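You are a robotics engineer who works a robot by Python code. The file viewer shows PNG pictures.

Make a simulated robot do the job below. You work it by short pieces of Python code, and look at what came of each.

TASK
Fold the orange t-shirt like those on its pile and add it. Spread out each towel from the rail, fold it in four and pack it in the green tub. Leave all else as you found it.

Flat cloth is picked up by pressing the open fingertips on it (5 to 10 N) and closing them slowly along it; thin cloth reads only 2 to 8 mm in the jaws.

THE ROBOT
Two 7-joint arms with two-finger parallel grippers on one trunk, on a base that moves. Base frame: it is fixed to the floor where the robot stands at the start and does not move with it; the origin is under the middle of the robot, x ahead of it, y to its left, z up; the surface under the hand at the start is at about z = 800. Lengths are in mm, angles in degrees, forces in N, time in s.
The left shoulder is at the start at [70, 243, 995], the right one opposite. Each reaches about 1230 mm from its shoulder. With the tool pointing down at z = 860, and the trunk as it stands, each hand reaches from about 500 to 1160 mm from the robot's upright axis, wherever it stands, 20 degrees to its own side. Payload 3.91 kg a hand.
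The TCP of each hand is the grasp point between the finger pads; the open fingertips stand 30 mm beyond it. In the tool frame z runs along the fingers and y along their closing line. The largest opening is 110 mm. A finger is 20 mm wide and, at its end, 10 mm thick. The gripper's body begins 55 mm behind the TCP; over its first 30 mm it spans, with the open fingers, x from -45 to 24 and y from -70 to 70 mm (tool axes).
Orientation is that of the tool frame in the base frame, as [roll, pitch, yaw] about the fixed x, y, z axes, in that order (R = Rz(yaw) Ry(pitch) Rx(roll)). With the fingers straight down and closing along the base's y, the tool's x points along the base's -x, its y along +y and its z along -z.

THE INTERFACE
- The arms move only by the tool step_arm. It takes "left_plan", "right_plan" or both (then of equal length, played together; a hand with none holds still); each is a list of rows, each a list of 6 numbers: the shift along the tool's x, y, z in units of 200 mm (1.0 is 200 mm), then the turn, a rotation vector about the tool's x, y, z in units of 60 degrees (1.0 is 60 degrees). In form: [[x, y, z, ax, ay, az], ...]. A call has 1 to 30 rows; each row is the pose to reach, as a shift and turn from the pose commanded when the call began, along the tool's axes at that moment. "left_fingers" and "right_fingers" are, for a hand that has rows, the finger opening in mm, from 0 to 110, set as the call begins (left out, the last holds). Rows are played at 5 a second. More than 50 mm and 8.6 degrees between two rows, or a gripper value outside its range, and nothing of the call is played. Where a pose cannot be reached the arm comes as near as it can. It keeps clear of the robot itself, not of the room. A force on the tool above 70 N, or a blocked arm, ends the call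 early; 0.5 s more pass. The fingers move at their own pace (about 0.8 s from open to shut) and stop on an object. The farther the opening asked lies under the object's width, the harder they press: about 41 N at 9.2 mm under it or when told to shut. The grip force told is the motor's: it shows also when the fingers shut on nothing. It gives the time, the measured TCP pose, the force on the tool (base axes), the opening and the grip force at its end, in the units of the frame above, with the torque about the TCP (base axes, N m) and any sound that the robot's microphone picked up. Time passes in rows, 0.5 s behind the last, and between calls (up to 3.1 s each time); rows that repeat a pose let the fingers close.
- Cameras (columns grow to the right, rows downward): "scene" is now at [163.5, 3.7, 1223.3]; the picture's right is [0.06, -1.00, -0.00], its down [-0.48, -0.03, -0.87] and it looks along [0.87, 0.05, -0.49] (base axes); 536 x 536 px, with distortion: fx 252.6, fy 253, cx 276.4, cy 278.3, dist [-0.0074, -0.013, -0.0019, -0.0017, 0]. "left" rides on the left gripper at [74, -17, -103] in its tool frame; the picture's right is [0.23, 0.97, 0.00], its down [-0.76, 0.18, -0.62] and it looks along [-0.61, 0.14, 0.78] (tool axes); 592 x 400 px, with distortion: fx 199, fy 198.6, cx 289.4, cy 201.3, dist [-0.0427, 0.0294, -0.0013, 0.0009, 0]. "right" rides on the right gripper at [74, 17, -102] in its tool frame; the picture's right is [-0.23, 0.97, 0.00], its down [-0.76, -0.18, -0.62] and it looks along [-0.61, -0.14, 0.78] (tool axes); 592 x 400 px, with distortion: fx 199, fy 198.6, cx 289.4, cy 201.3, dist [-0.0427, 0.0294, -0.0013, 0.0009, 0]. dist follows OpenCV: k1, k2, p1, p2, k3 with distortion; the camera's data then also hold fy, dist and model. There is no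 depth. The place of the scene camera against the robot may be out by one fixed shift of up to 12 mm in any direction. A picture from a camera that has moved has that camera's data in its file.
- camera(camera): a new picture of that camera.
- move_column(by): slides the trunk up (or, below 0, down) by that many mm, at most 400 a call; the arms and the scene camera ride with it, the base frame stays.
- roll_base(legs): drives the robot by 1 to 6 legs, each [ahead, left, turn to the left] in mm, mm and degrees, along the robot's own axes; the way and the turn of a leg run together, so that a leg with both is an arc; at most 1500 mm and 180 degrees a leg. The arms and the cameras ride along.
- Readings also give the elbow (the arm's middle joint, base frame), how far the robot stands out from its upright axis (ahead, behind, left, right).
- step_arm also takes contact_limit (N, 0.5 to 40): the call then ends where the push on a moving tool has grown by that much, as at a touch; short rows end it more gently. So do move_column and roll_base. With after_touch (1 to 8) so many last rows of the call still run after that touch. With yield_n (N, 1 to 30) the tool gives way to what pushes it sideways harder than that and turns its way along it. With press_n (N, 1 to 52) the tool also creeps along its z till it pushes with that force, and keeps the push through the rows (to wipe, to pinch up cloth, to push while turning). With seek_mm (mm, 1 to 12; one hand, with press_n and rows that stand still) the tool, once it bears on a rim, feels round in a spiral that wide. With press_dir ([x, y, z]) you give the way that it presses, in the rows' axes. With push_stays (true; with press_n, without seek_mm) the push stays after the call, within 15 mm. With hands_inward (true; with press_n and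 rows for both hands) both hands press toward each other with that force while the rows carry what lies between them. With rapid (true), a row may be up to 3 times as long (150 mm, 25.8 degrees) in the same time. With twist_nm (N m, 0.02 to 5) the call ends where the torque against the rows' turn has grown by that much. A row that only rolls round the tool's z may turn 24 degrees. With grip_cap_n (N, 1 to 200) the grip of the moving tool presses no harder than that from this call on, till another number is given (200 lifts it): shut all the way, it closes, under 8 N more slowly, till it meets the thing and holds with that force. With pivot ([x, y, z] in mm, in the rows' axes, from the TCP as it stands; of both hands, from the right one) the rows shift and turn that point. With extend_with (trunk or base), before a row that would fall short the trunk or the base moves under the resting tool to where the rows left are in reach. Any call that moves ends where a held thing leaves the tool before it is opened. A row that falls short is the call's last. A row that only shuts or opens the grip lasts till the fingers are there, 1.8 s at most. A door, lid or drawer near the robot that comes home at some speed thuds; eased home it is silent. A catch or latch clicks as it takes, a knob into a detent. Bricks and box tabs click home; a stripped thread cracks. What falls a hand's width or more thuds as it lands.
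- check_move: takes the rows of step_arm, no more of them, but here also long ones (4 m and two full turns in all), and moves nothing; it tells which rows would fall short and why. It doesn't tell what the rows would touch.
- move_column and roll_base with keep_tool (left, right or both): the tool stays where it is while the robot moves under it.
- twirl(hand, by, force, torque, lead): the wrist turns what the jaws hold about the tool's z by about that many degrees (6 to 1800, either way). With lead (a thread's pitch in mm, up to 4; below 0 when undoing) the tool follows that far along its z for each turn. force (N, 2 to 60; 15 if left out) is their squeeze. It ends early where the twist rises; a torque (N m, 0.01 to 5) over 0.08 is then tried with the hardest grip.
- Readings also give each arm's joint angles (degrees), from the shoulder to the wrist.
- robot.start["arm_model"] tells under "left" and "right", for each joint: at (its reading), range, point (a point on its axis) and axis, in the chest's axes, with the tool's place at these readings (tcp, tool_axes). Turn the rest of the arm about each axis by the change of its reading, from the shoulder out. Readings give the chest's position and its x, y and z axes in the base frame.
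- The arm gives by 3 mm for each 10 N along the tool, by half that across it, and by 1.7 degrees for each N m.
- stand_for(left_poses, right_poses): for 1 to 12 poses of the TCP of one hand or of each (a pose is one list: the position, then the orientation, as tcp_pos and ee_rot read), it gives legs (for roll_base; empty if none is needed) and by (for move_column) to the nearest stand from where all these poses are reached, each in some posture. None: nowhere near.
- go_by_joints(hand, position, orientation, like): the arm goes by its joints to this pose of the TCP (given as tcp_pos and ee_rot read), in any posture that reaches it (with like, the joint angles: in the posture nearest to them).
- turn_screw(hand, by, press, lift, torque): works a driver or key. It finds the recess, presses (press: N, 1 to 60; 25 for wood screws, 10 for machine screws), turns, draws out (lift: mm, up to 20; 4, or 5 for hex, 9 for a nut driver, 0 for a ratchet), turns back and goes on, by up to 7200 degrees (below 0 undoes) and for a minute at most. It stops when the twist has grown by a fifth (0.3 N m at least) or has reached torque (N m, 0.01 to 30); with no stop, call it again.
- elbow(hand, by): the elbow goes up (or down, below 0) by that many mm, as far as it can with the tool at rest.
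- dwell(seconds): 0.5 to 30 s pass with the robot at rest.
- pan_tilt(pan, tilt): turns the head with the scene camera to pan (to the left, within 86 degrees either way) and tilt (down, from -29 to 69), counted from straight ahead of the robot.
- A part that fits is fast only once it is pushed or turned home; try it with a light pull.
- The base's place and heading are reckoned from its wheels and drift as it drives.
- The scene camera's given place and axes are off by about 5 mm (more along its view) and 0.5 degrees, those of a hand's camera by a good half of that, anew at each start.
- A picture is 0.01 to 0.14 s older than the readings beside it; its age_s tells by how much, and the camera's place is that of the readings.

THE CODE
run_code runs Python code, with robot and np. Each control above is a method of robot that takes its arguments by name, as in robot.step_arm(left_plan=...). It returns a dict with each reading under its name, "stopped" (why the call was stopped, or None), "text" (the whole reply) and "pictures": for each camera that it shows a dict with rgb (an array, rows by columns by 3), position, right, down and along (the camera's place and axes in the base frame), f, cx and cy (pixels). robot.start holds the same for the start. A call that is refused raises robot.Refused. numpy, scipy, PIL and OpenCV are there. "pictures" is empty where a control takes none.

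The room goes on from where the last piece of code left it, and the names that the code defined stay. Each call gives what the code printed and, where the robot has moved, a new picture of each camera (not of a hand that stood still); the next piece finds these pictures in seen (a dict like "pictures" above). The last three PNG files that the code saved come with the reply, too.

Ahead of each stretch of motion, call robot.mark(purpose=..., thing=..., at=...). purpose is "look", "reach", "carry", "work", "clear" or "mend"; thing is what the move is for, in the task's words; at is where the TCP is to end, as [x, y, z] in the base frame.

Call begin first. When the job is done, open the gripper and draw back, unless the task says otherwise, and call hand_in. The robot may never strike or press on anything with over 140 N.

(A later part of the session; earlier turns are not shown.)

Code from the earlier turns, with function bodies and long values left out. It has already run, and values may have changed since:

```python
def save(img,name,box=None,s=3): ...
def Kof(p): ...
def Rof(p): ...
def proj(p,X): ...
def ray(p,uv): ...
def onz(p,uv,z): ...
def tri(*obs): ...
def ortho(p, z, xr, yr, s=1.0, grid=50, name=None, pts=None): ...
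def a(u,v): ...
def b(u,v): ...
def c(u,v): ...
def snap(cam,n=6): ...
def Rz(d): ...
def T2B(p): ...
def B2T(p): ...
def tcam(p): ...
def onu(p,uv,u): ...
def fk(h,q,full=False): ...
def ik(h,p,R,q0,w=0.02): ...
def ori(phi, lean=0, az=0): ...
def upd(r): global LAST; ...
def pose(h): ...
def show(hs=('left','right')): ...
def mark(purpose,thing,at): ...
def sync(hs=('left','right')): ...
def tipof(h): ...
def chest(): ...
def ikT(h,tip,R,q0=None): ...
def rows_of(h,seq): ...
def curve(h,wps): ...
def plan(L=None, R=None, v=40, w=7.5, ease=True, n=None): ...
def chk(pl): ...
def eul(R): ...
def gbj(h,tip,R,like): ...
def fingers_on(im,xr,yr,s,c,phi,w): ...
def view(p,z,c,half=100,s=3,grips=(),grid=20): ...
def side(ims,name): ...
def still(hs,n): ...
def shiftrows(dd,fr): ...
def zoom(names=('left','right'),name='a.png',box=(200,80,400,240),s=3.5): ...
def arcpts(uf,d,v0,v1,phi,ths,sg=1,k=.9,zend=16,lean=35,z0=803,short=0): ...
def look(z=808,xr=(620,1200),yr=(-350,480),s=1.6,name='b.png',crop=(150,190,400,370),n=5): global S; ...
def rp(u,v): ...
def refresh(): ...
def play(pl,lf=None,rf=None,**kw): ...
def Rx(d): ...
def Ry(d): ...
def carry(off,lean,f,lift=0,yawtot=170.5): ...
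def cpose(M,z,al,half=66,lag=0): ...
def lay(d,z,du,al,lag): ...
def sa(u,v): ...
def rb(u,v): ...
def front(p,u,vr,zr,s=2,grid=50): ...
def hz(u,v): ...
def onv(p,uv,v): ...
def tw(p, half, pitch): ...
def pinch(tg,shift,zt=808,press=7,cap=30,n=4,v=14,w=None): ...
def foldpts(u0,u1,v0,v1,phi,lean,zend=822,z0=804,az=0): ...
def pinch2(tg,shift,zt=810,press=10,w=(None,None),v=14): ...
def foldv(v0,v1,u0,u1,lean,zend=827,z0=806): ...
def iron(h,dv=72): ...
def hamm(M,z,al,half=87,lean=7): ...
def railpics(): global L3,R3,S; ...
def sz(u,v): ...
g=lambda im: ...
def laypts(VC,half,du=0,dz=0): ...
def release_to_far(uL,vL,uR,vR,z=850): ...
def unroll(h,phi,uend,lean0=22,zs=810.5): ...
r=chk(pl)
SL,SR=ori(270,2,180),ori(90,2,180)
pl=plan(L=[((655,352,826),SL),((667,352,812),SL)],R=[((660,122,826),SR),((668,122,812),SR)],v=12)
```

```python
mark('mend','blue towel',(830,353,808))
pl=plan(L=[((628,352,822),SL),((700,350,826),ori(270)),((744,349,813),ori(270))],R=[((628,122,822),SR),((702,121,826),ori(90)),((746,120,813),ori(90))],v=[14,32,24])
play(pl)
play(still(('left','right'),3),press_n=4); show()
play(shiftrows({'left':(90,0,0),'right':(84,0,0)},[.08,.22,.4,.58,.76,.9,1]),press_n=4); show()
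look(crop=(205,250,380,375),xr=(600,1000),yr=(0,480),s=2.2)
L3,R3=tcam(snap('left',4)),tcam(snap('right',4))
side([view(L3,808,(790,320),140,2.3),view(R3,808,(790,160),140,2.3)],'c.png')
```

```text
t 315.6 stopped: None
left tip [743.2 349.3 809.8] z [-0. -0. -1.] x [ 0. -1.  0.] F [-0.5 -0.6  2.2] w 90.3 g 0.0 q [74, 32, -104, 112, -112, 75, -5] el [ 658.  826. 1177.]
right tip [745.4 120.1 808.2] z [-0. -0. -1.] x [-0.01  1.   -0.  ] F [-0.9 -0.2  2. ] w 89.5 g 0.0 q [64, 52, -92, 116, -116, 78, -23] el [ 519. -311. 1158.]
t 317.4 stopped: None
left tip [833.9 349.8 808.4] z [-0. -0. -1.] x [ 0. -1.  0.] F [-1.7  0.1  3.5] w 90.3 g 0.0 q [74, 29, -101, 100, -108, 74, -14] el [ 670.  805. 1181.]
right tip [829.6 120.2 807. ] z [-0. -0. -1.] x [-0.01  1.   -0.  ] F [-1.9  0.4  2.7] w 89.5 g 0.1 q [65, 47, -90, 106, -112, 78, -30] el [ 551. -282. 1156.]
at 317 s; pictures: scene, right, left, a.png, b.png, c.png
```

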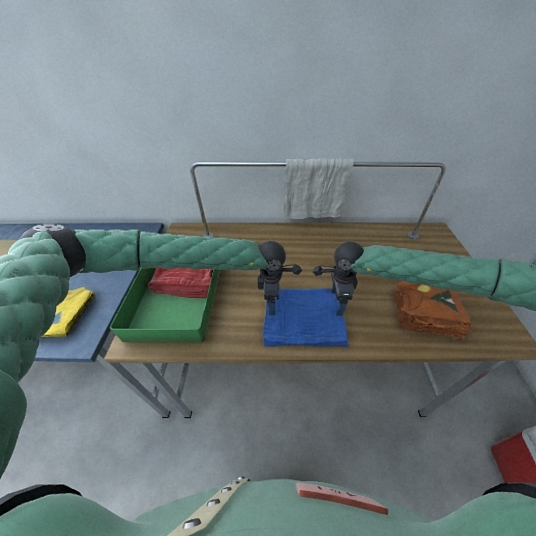

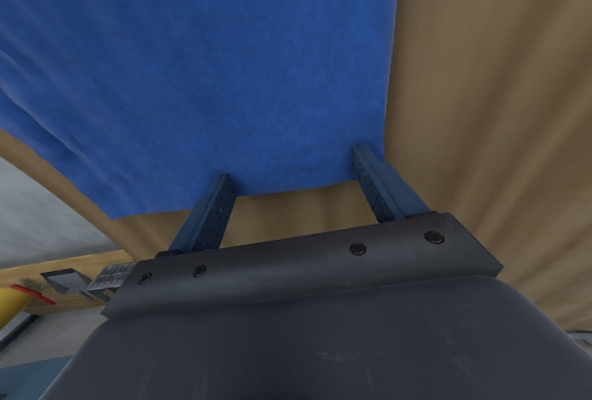

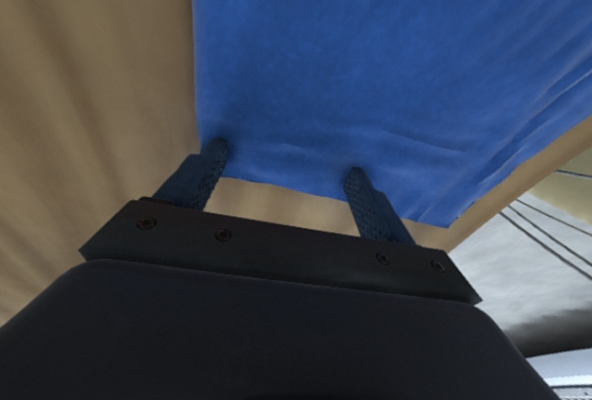

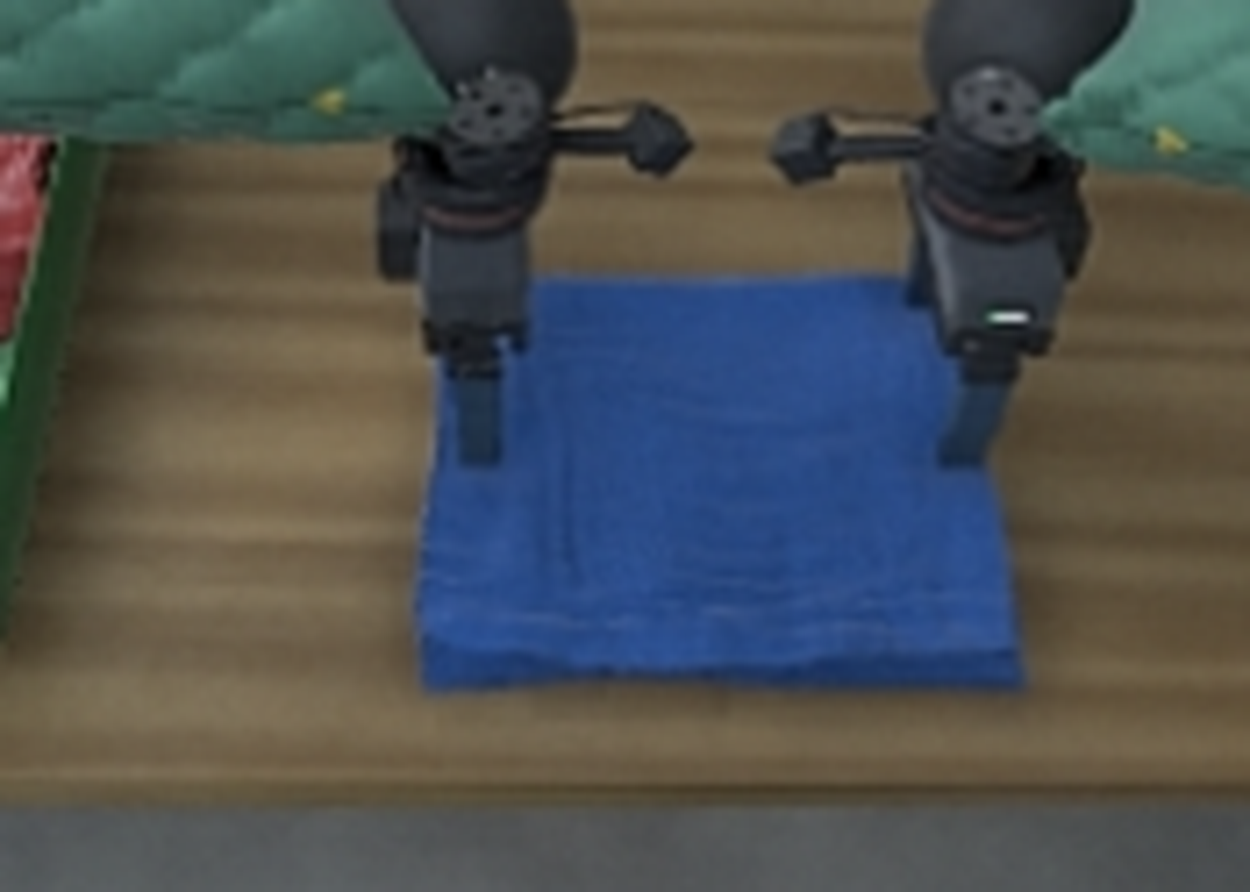

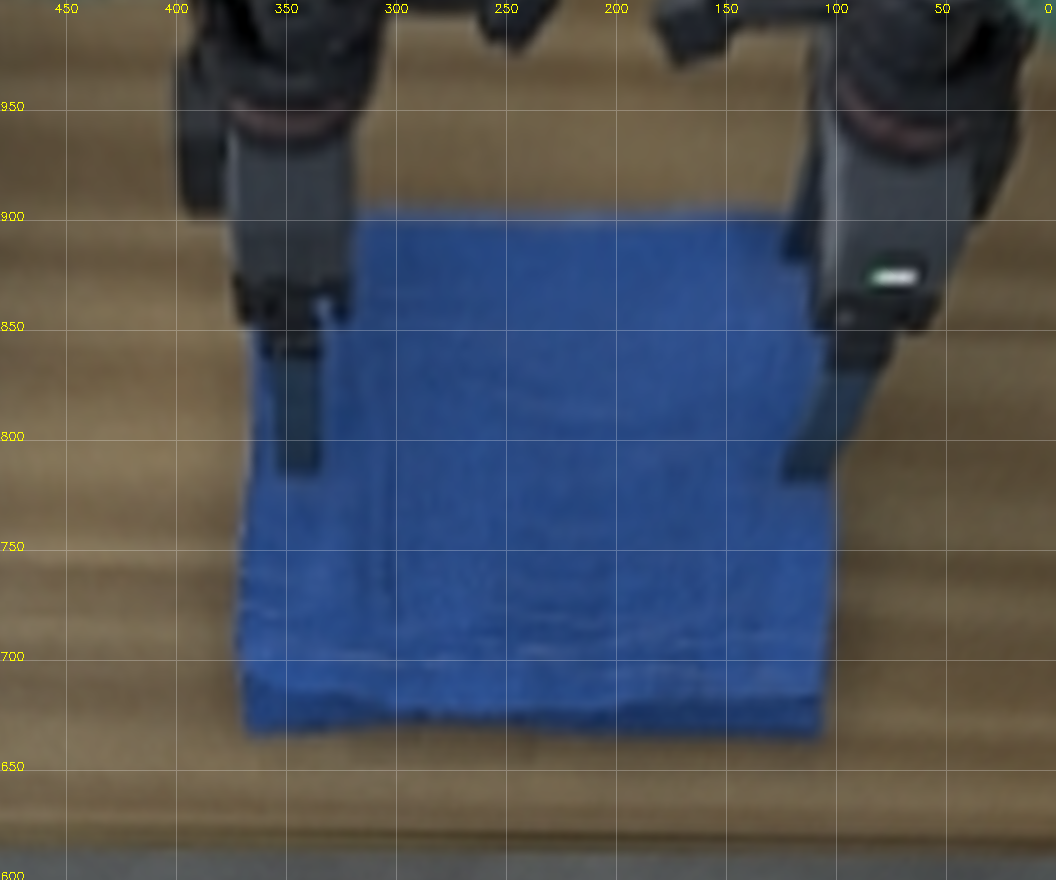

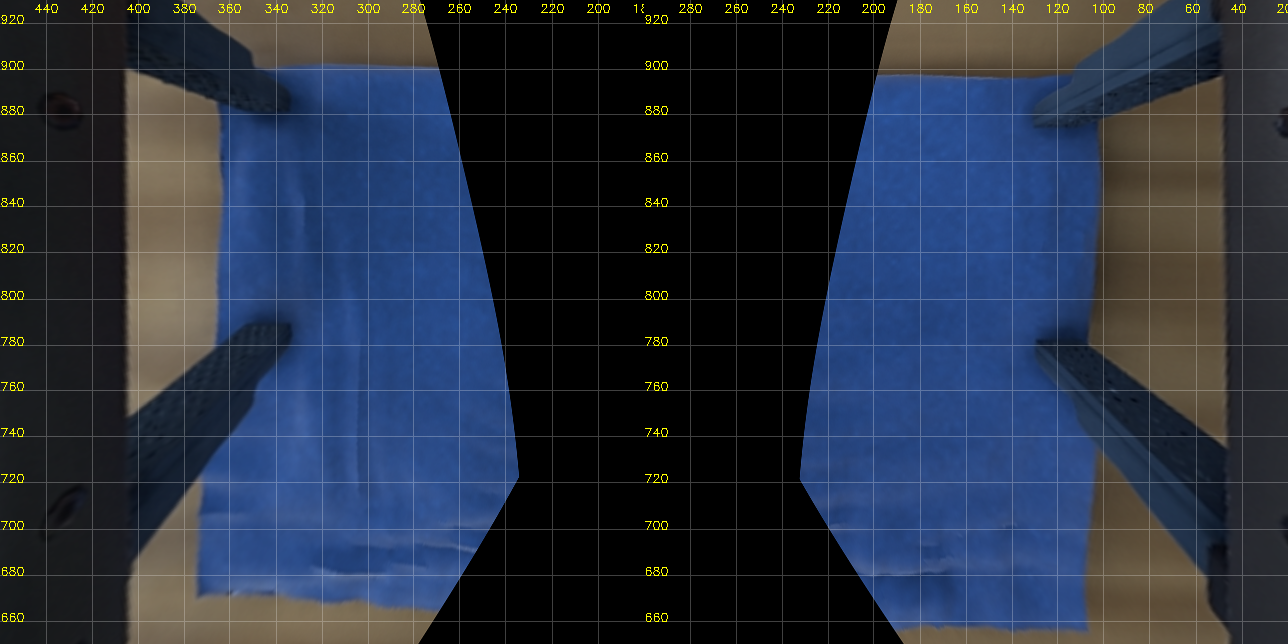

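```python
FL=ori(180,2.5,270)
pL,_=tipof('left'); pR,_=tipof('right')
pl=plan(L=[(pL+[2,0,22],ori(266)),((855,350,850),ori(235)),((876,348,852),ori(195)),((882,347,838),FL)],
        R=[(pR+[-2,0,22],ori(94)),((760,170,855),ori(125)),((705,270,856),ori(165)),((697,355,838),FL)],v=[16,36,36,28],w=8)
r=chk(pl)
if 'every row' in r['text']:
    mark('reach','blue towel',(882,347,838))
    play(pl,lf=90,rf=90) if False else None
    play({h:s[:2] for h,s in pl.items()}) if False else None
    play(pl); sync(); show()
    L3,R3=tcam(snap('left',4)),tcam(snap('right',4))
    side([view(L3,807,(870,340),70,4.5,[((882,347),180,42)]),view(R3,807,(700,345),70,4.5,[((697,355),180,44)])],'c.png')
    look(crop=(205,250,380,375),xr=(600,1000),yr=(0,480),s=2.2)
```

```text
rows 15 every row is in reach
t 321.6 stopped: None
left tip [881.9 346.7 836.7] z [-0.   -0.05 -1.  ] x [-1.  0.  0.] F [ 0.4  0.1 -0.3] w 90.4 g 0.1 q [80, 28, -105, 96, -101, 69, -109] el [ 686.  793. 1226.]
right tip [695.9 354.5 835.5] z [-0.01 -0.05 -1.  ] x [-1.    0.    0.01] F [-0.7 -0.3 -0.4] w 89.7 g 0.2 q [72, 27, -100, 116, -113, 84, -88] el [ 663. -126. 1157.]
at 322 s; pictures: scene, right, left, c.png, a.png, b.png
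```

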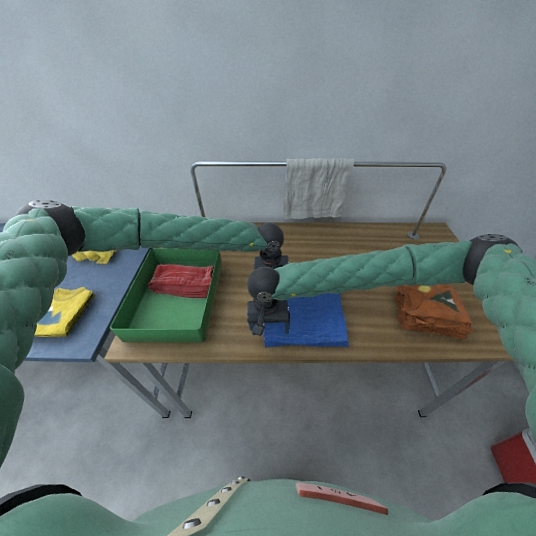

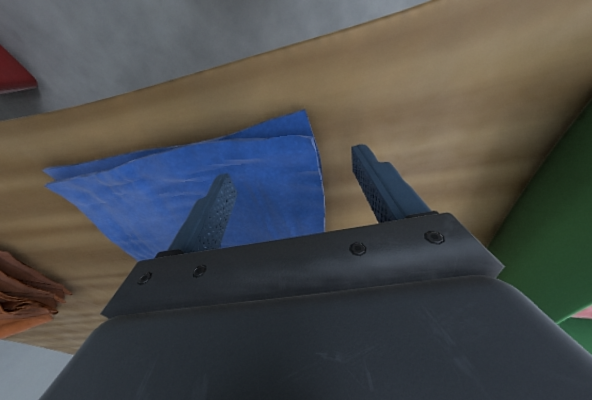

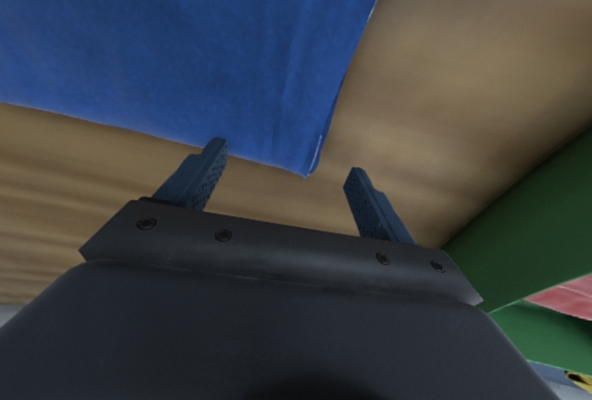

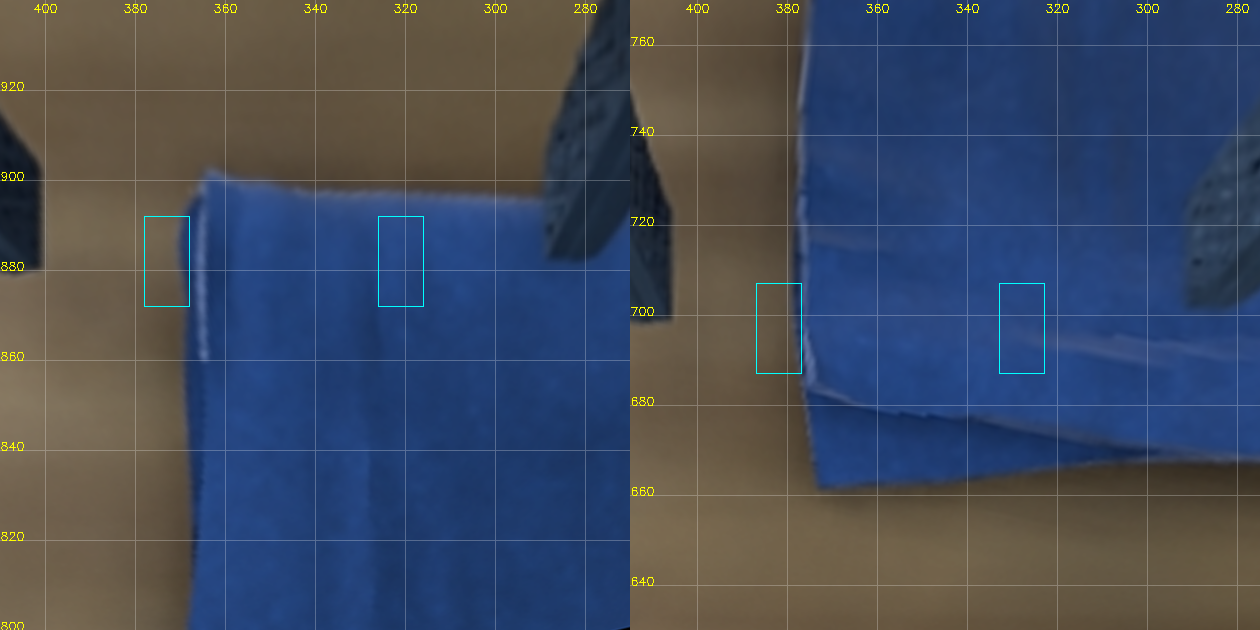

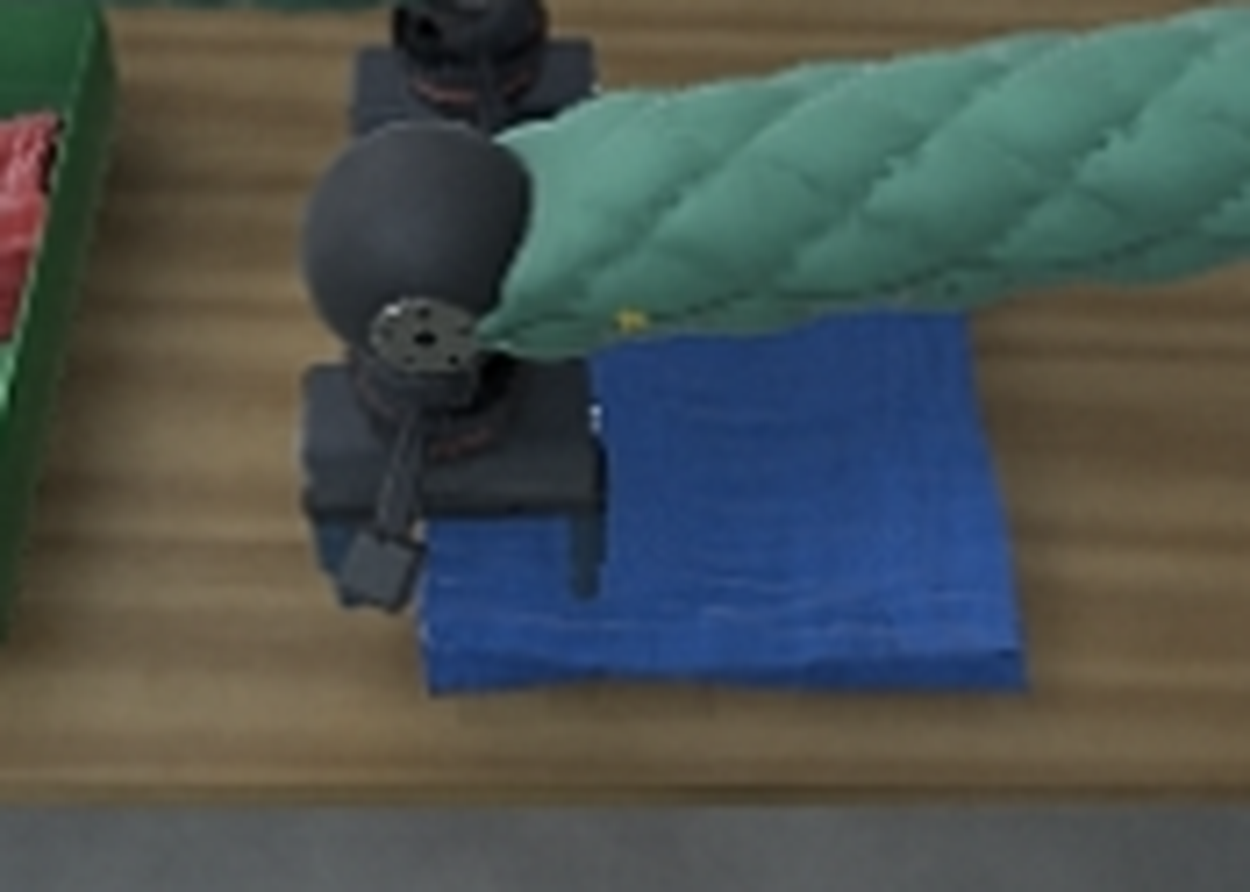

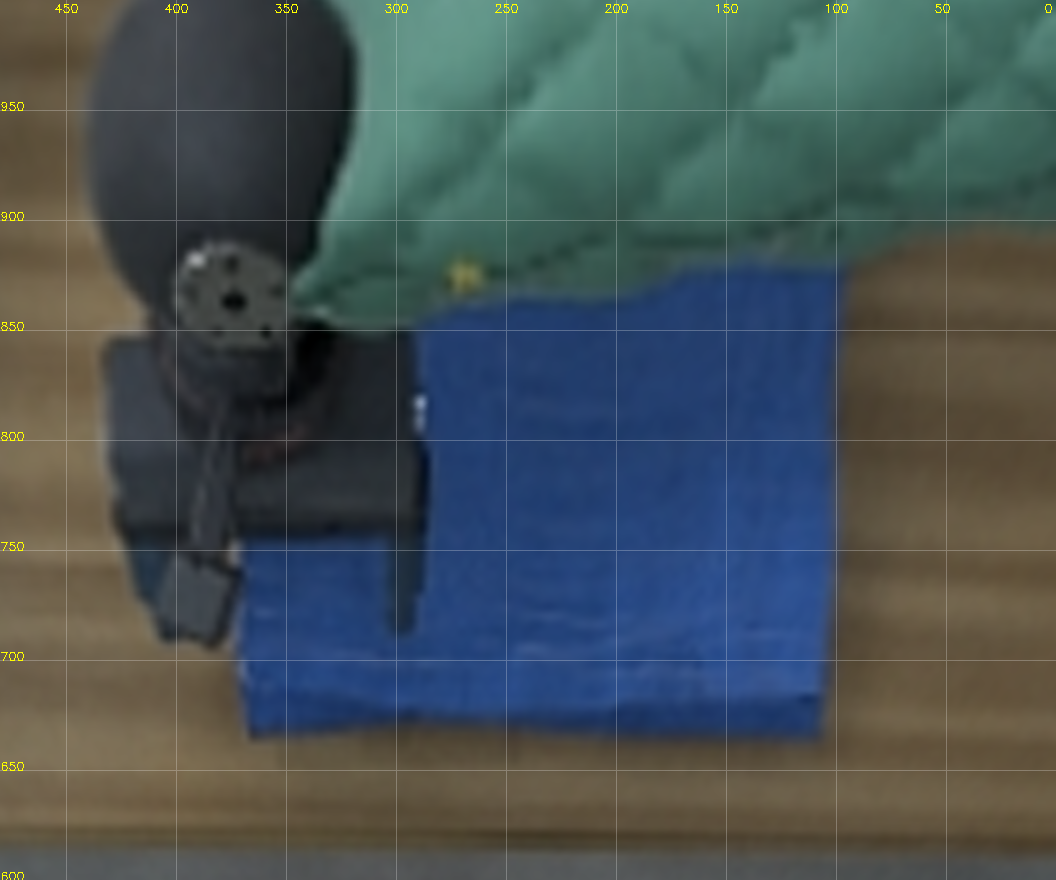

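```python
mark('reach','blue towel',(881,350,805))
pinch2({'left':(881,350,FL),'right':(698,358,FL)},{'left':(0,-14,0),'right':(0,-14,0)},zt=814,press=10,w=(42,44),v=8)
zoom(name='a.png')
look(crop=None,xr=(600,1000),yr=(0,480),s=2.2)
```

```text
t 324.7 stopped: None
left tip [880.5 349.7 804.6] z [ 0.   -0.05 -1.  ] x [-1.  0. -0.] F [-2.5  1.9  9.1] w 42.1 g 0.1 q [78, 27, -106, 94, -103, 68, -109] el [ 684.  789. 1208.]
right tip [698.1 358.3 803.5] z [ 0.01 -0.05 -1.  ] x [-1.   -0.01 -0.01] F [ 0.3 -0.8  9.2] w 43.7 g 0.3 q [70, 26, -102, 113, -116, 82, -89] el [ 660. -119. 1141.]
t 326.6 stopped: None
left tip [881.2 338.7 805.1] z [ 0.01 -0.05 -1.  ] x [-1.   -0.   -0.01] F [0.4 2.6 9.1] w 18.5 g 1.6 q [78, 26, -105, 94, -103, 68, -109] el [ 687.  781. 1207.]
right tip [698.7 347.5 803.8] z [ 0.01 -0.05 -1.  ] x [-1.   -0.   -0.01] F [-0.9 -0.3 11.5] w 20.0 g 1.0 q [70, 27, -102, 114, -116, 82, -90] el [ 657. -129. 1143.]
t 328.1 stopped: None
left tip [881.3 335.9 805.6] z [-0.   -0.04 -1.  ] x [-1.  0.  0.] F [-1.9  3.1  8.1] w 8.2 g 27.0 q [78, 26, -105, 93, -102, 68, -109] el [ 689.  777. 1207.]
right tip [699.1 344.8 804.7] z [ 0.   -0.04 -1.  ] x [-1.  0. -0.] F [0.2 0.6 7.9] w 8.2 g 25.1 q [70, 28, -102, 114, -116, 81, -90] el [ 655. -133. 1143.]
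at 328 s; pictures: scene, right, left, a.png, b.png
```

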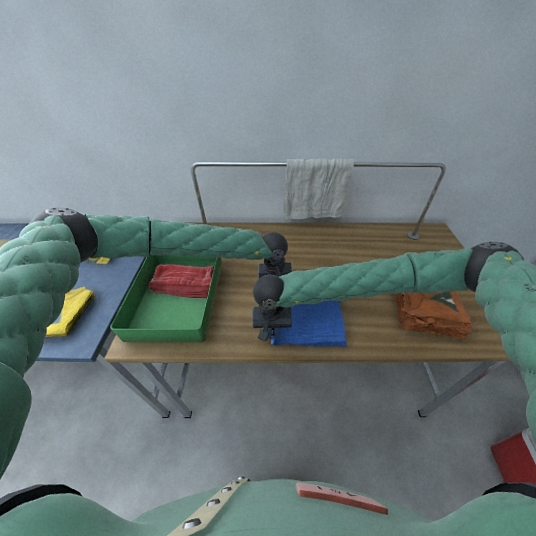

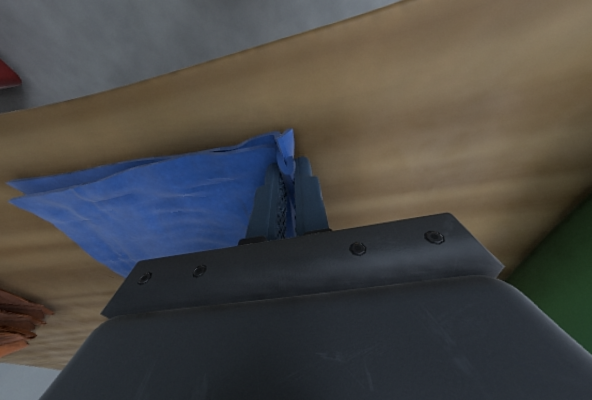

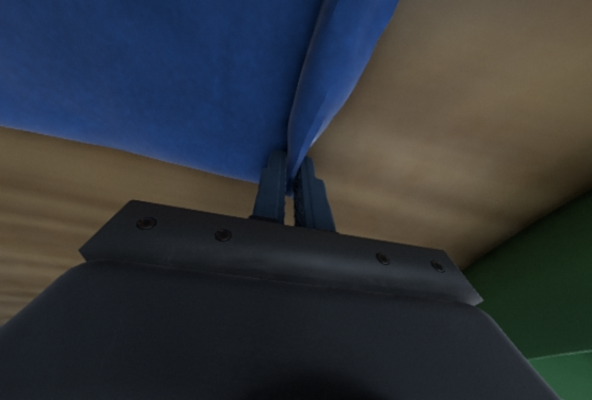

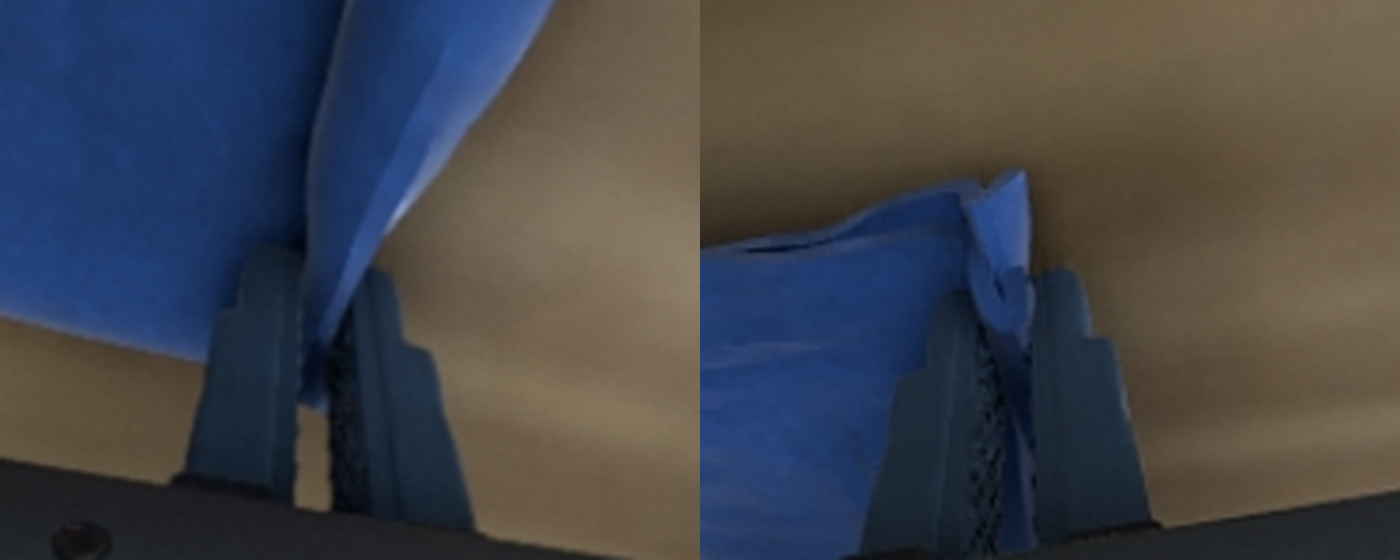

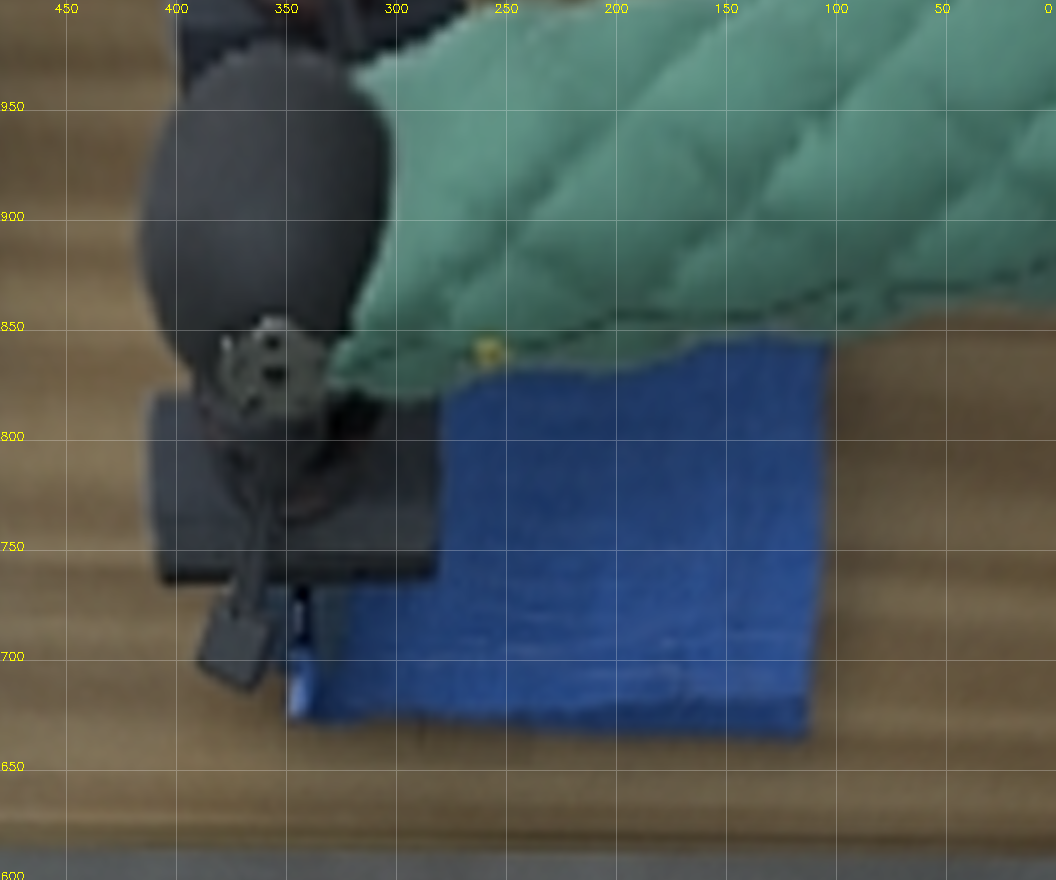

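```python
def foldv2(v0,v1,u0,u1,lean,az,zend=826,z0=807):
    d=abs(v1-v0)/2; out=[]
    for f,hh,ln in [(.05,.2,0),(.17,.55,0),(.34,.86,.1),(.5,.95,.25),(.66,.82,.45),(.83,.48,.72),(.95,.16,.92),(1,0,1)]:
        out.append(((u0+(u1-u0)*min(1,2*f),v0+(v1-v0)*f,z0+hh*d+(zend-z0)*f*f),ori(180,lean*ln,az)))
    return out
pL,_=tipof('left'); pR,_=tipof('right')
pl=plan(L=foldv2(pL[1],143,pL[0],881,16,90),R=foldv2(pR[1],150,pR[0],698,16,90),v=[12,20,22,22,22,20,14,9])
r=chk(pl)
if 'every row' in r['text']:
    mark('work','blue towel',(881,143,822))
    play(pl); sync(); show()
    look(crop=(205,250,380,375),xr=(600,1000),yr=(0,480),s=2.2)
    L3,R3=tcam(snap('left',4)),tcam(snap('right',4))
    side([view(L3,812,(830,170),90,3.5),view(R3,810,(700,170),90,3.5)],'c.png')
```

```text
rows 18 every row is in reach
t 332.8 stopped: None
left tip [880.8 141.8 822.5] z [ 0.    0.28 -0.96] x [-1. -0. -0.] F [-1.   1.2  1.6] w 7.8 g 30.3 q [80, 0, -108, 74, -99, 85, -102] el [ 728.  532. 1216.]
right tip [698.7 149.1 822.7] z [ 0.    0.27 -0.96] x [-1. -0. -0.] F [ 0.1 -1.1  0.8] w 7.9 g 23.4 q [67, 57, -97, 122, -110, 60, -113] el [ 489. -343. 1186.]
at 333 s; pictures: scene, right, left, a.png, b.png, c.png
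```

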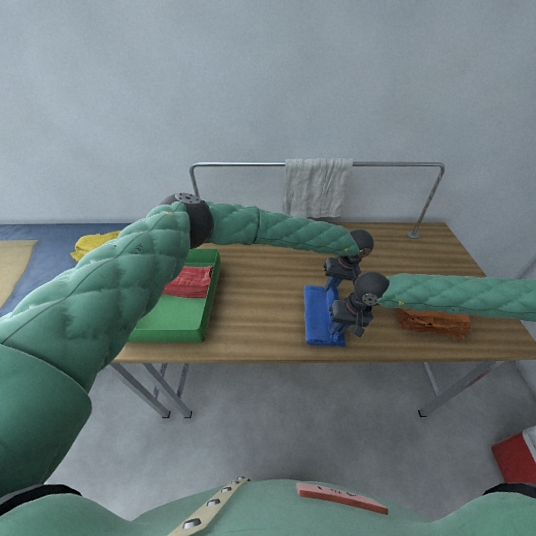

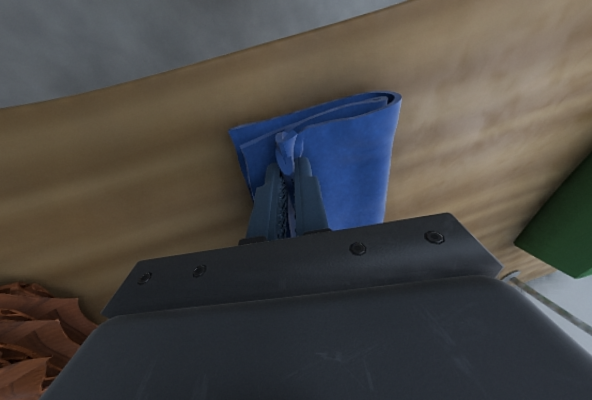

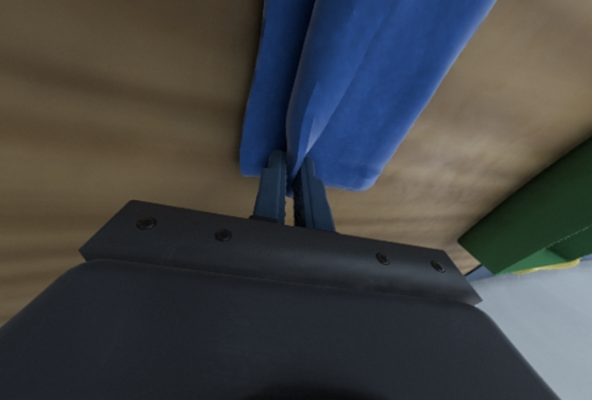

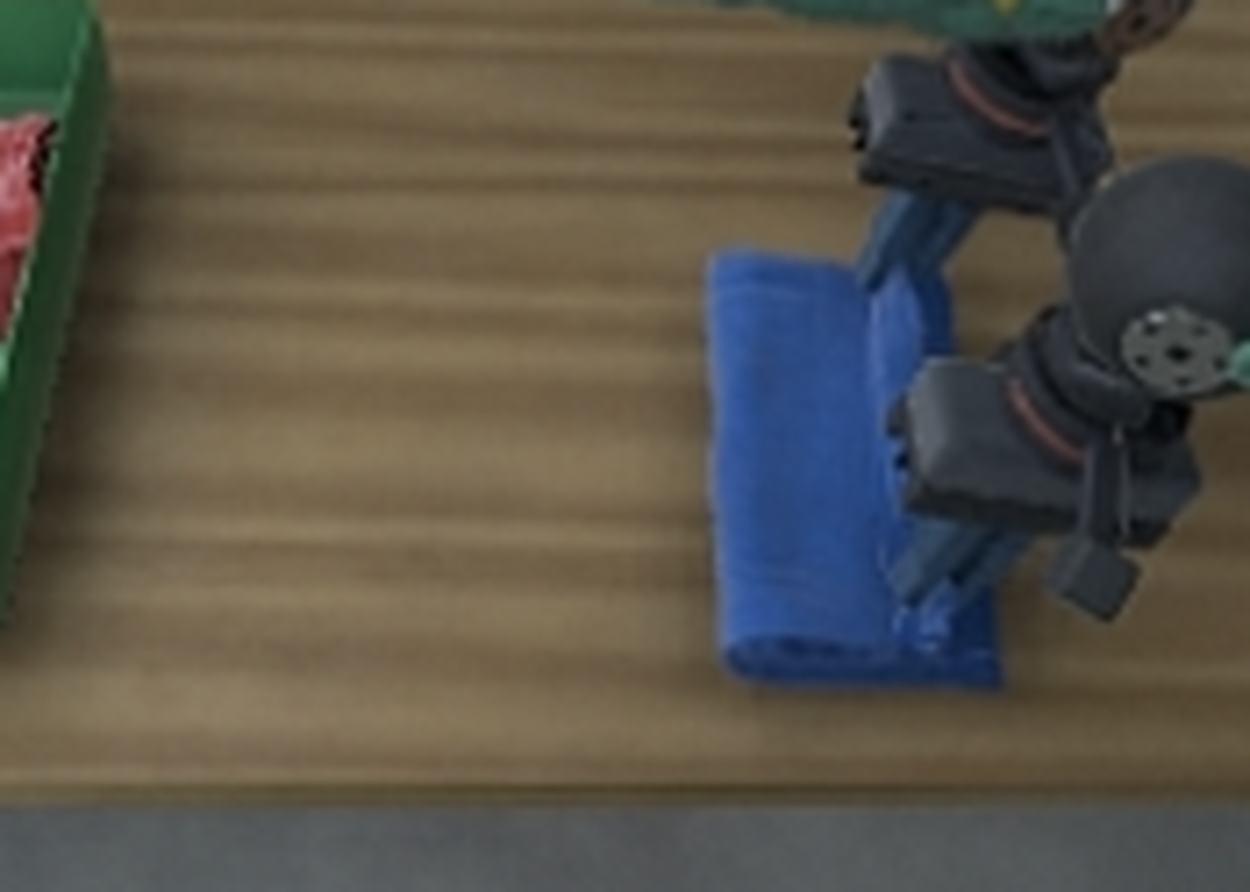

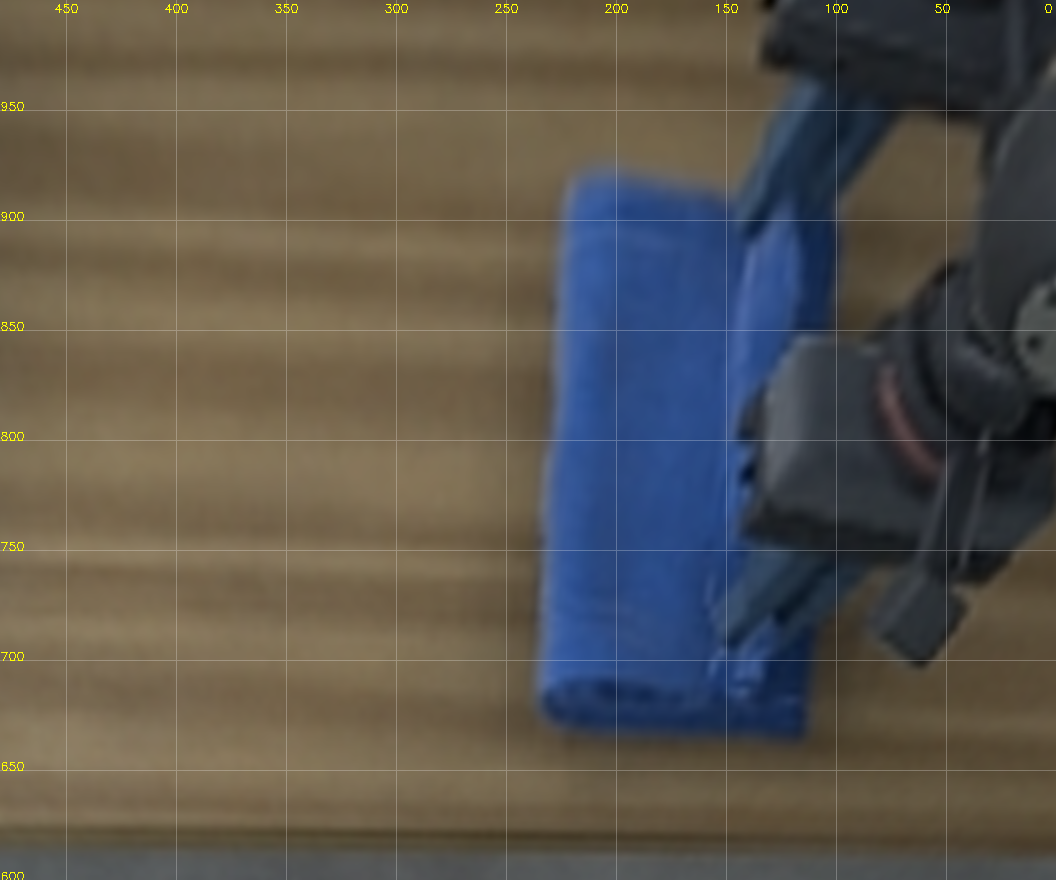

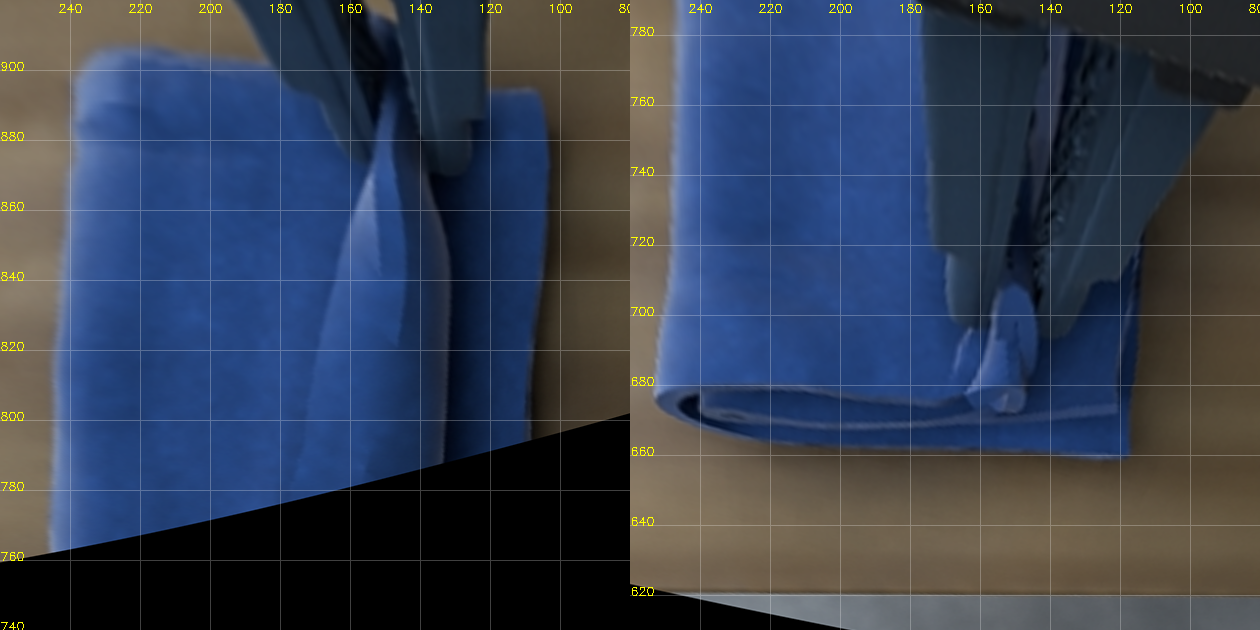

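```python
SV=ori(180,2.5,270)
def relup(h,v1):
    p,R=tipof(h)
    return [(p+[0,-5,20],ori(180,12,90)),((p[0],p[1]+8,853),ori(180,5,90)),((p[0],v1,846),SV)]
pl=plan(L=relup('left',180),R=relup('right',186),v=[14,14,16],w=7)
for h in pl: pl[h]=[tipof(h)]+pl[h]
r=chk(pl)
if 'every row' in r['text']:
    mark('clear','blue towel',(881,180,846))
    play(pl,lf=24,rf=24); sync(); show()
    look(crop=(265,255,380,365),xr=(620,960),yr=(40,320),s=3)
    L3,R3=tcam(snap('left',4)),tcam(snap('right',4))
    side([view(L3,816,(830,170),90,3.5),view(R3,816,(720,170),90,3.5)],'c.png')
```

```text
rows 8 every row is in reach
t 335.6 stopped: None
left tip [880.9 181.4 845.7] z [-0.01 -0.04 -1.  ] x [-1.   -0.    0.01] F [-0.1 -0.1  0.1] w 23.8 g 0.2 q [79, 12, -102, 86, -100, 72, -104] el [ 723.  651. 1211.]
right tip [697.9 185.9 845.7] z [ 0.   -0.03 -1.  ] x [-1. -0. -0.] F [-0.4 -0.6 -0.2] w 23.9 g 0.0 q [72, 46, -100, 123, -115, 80, -100] el [ 571. -276. 1191.]
at 336 s; pictures: scene, right, left, a.png, b.png, c.png
```

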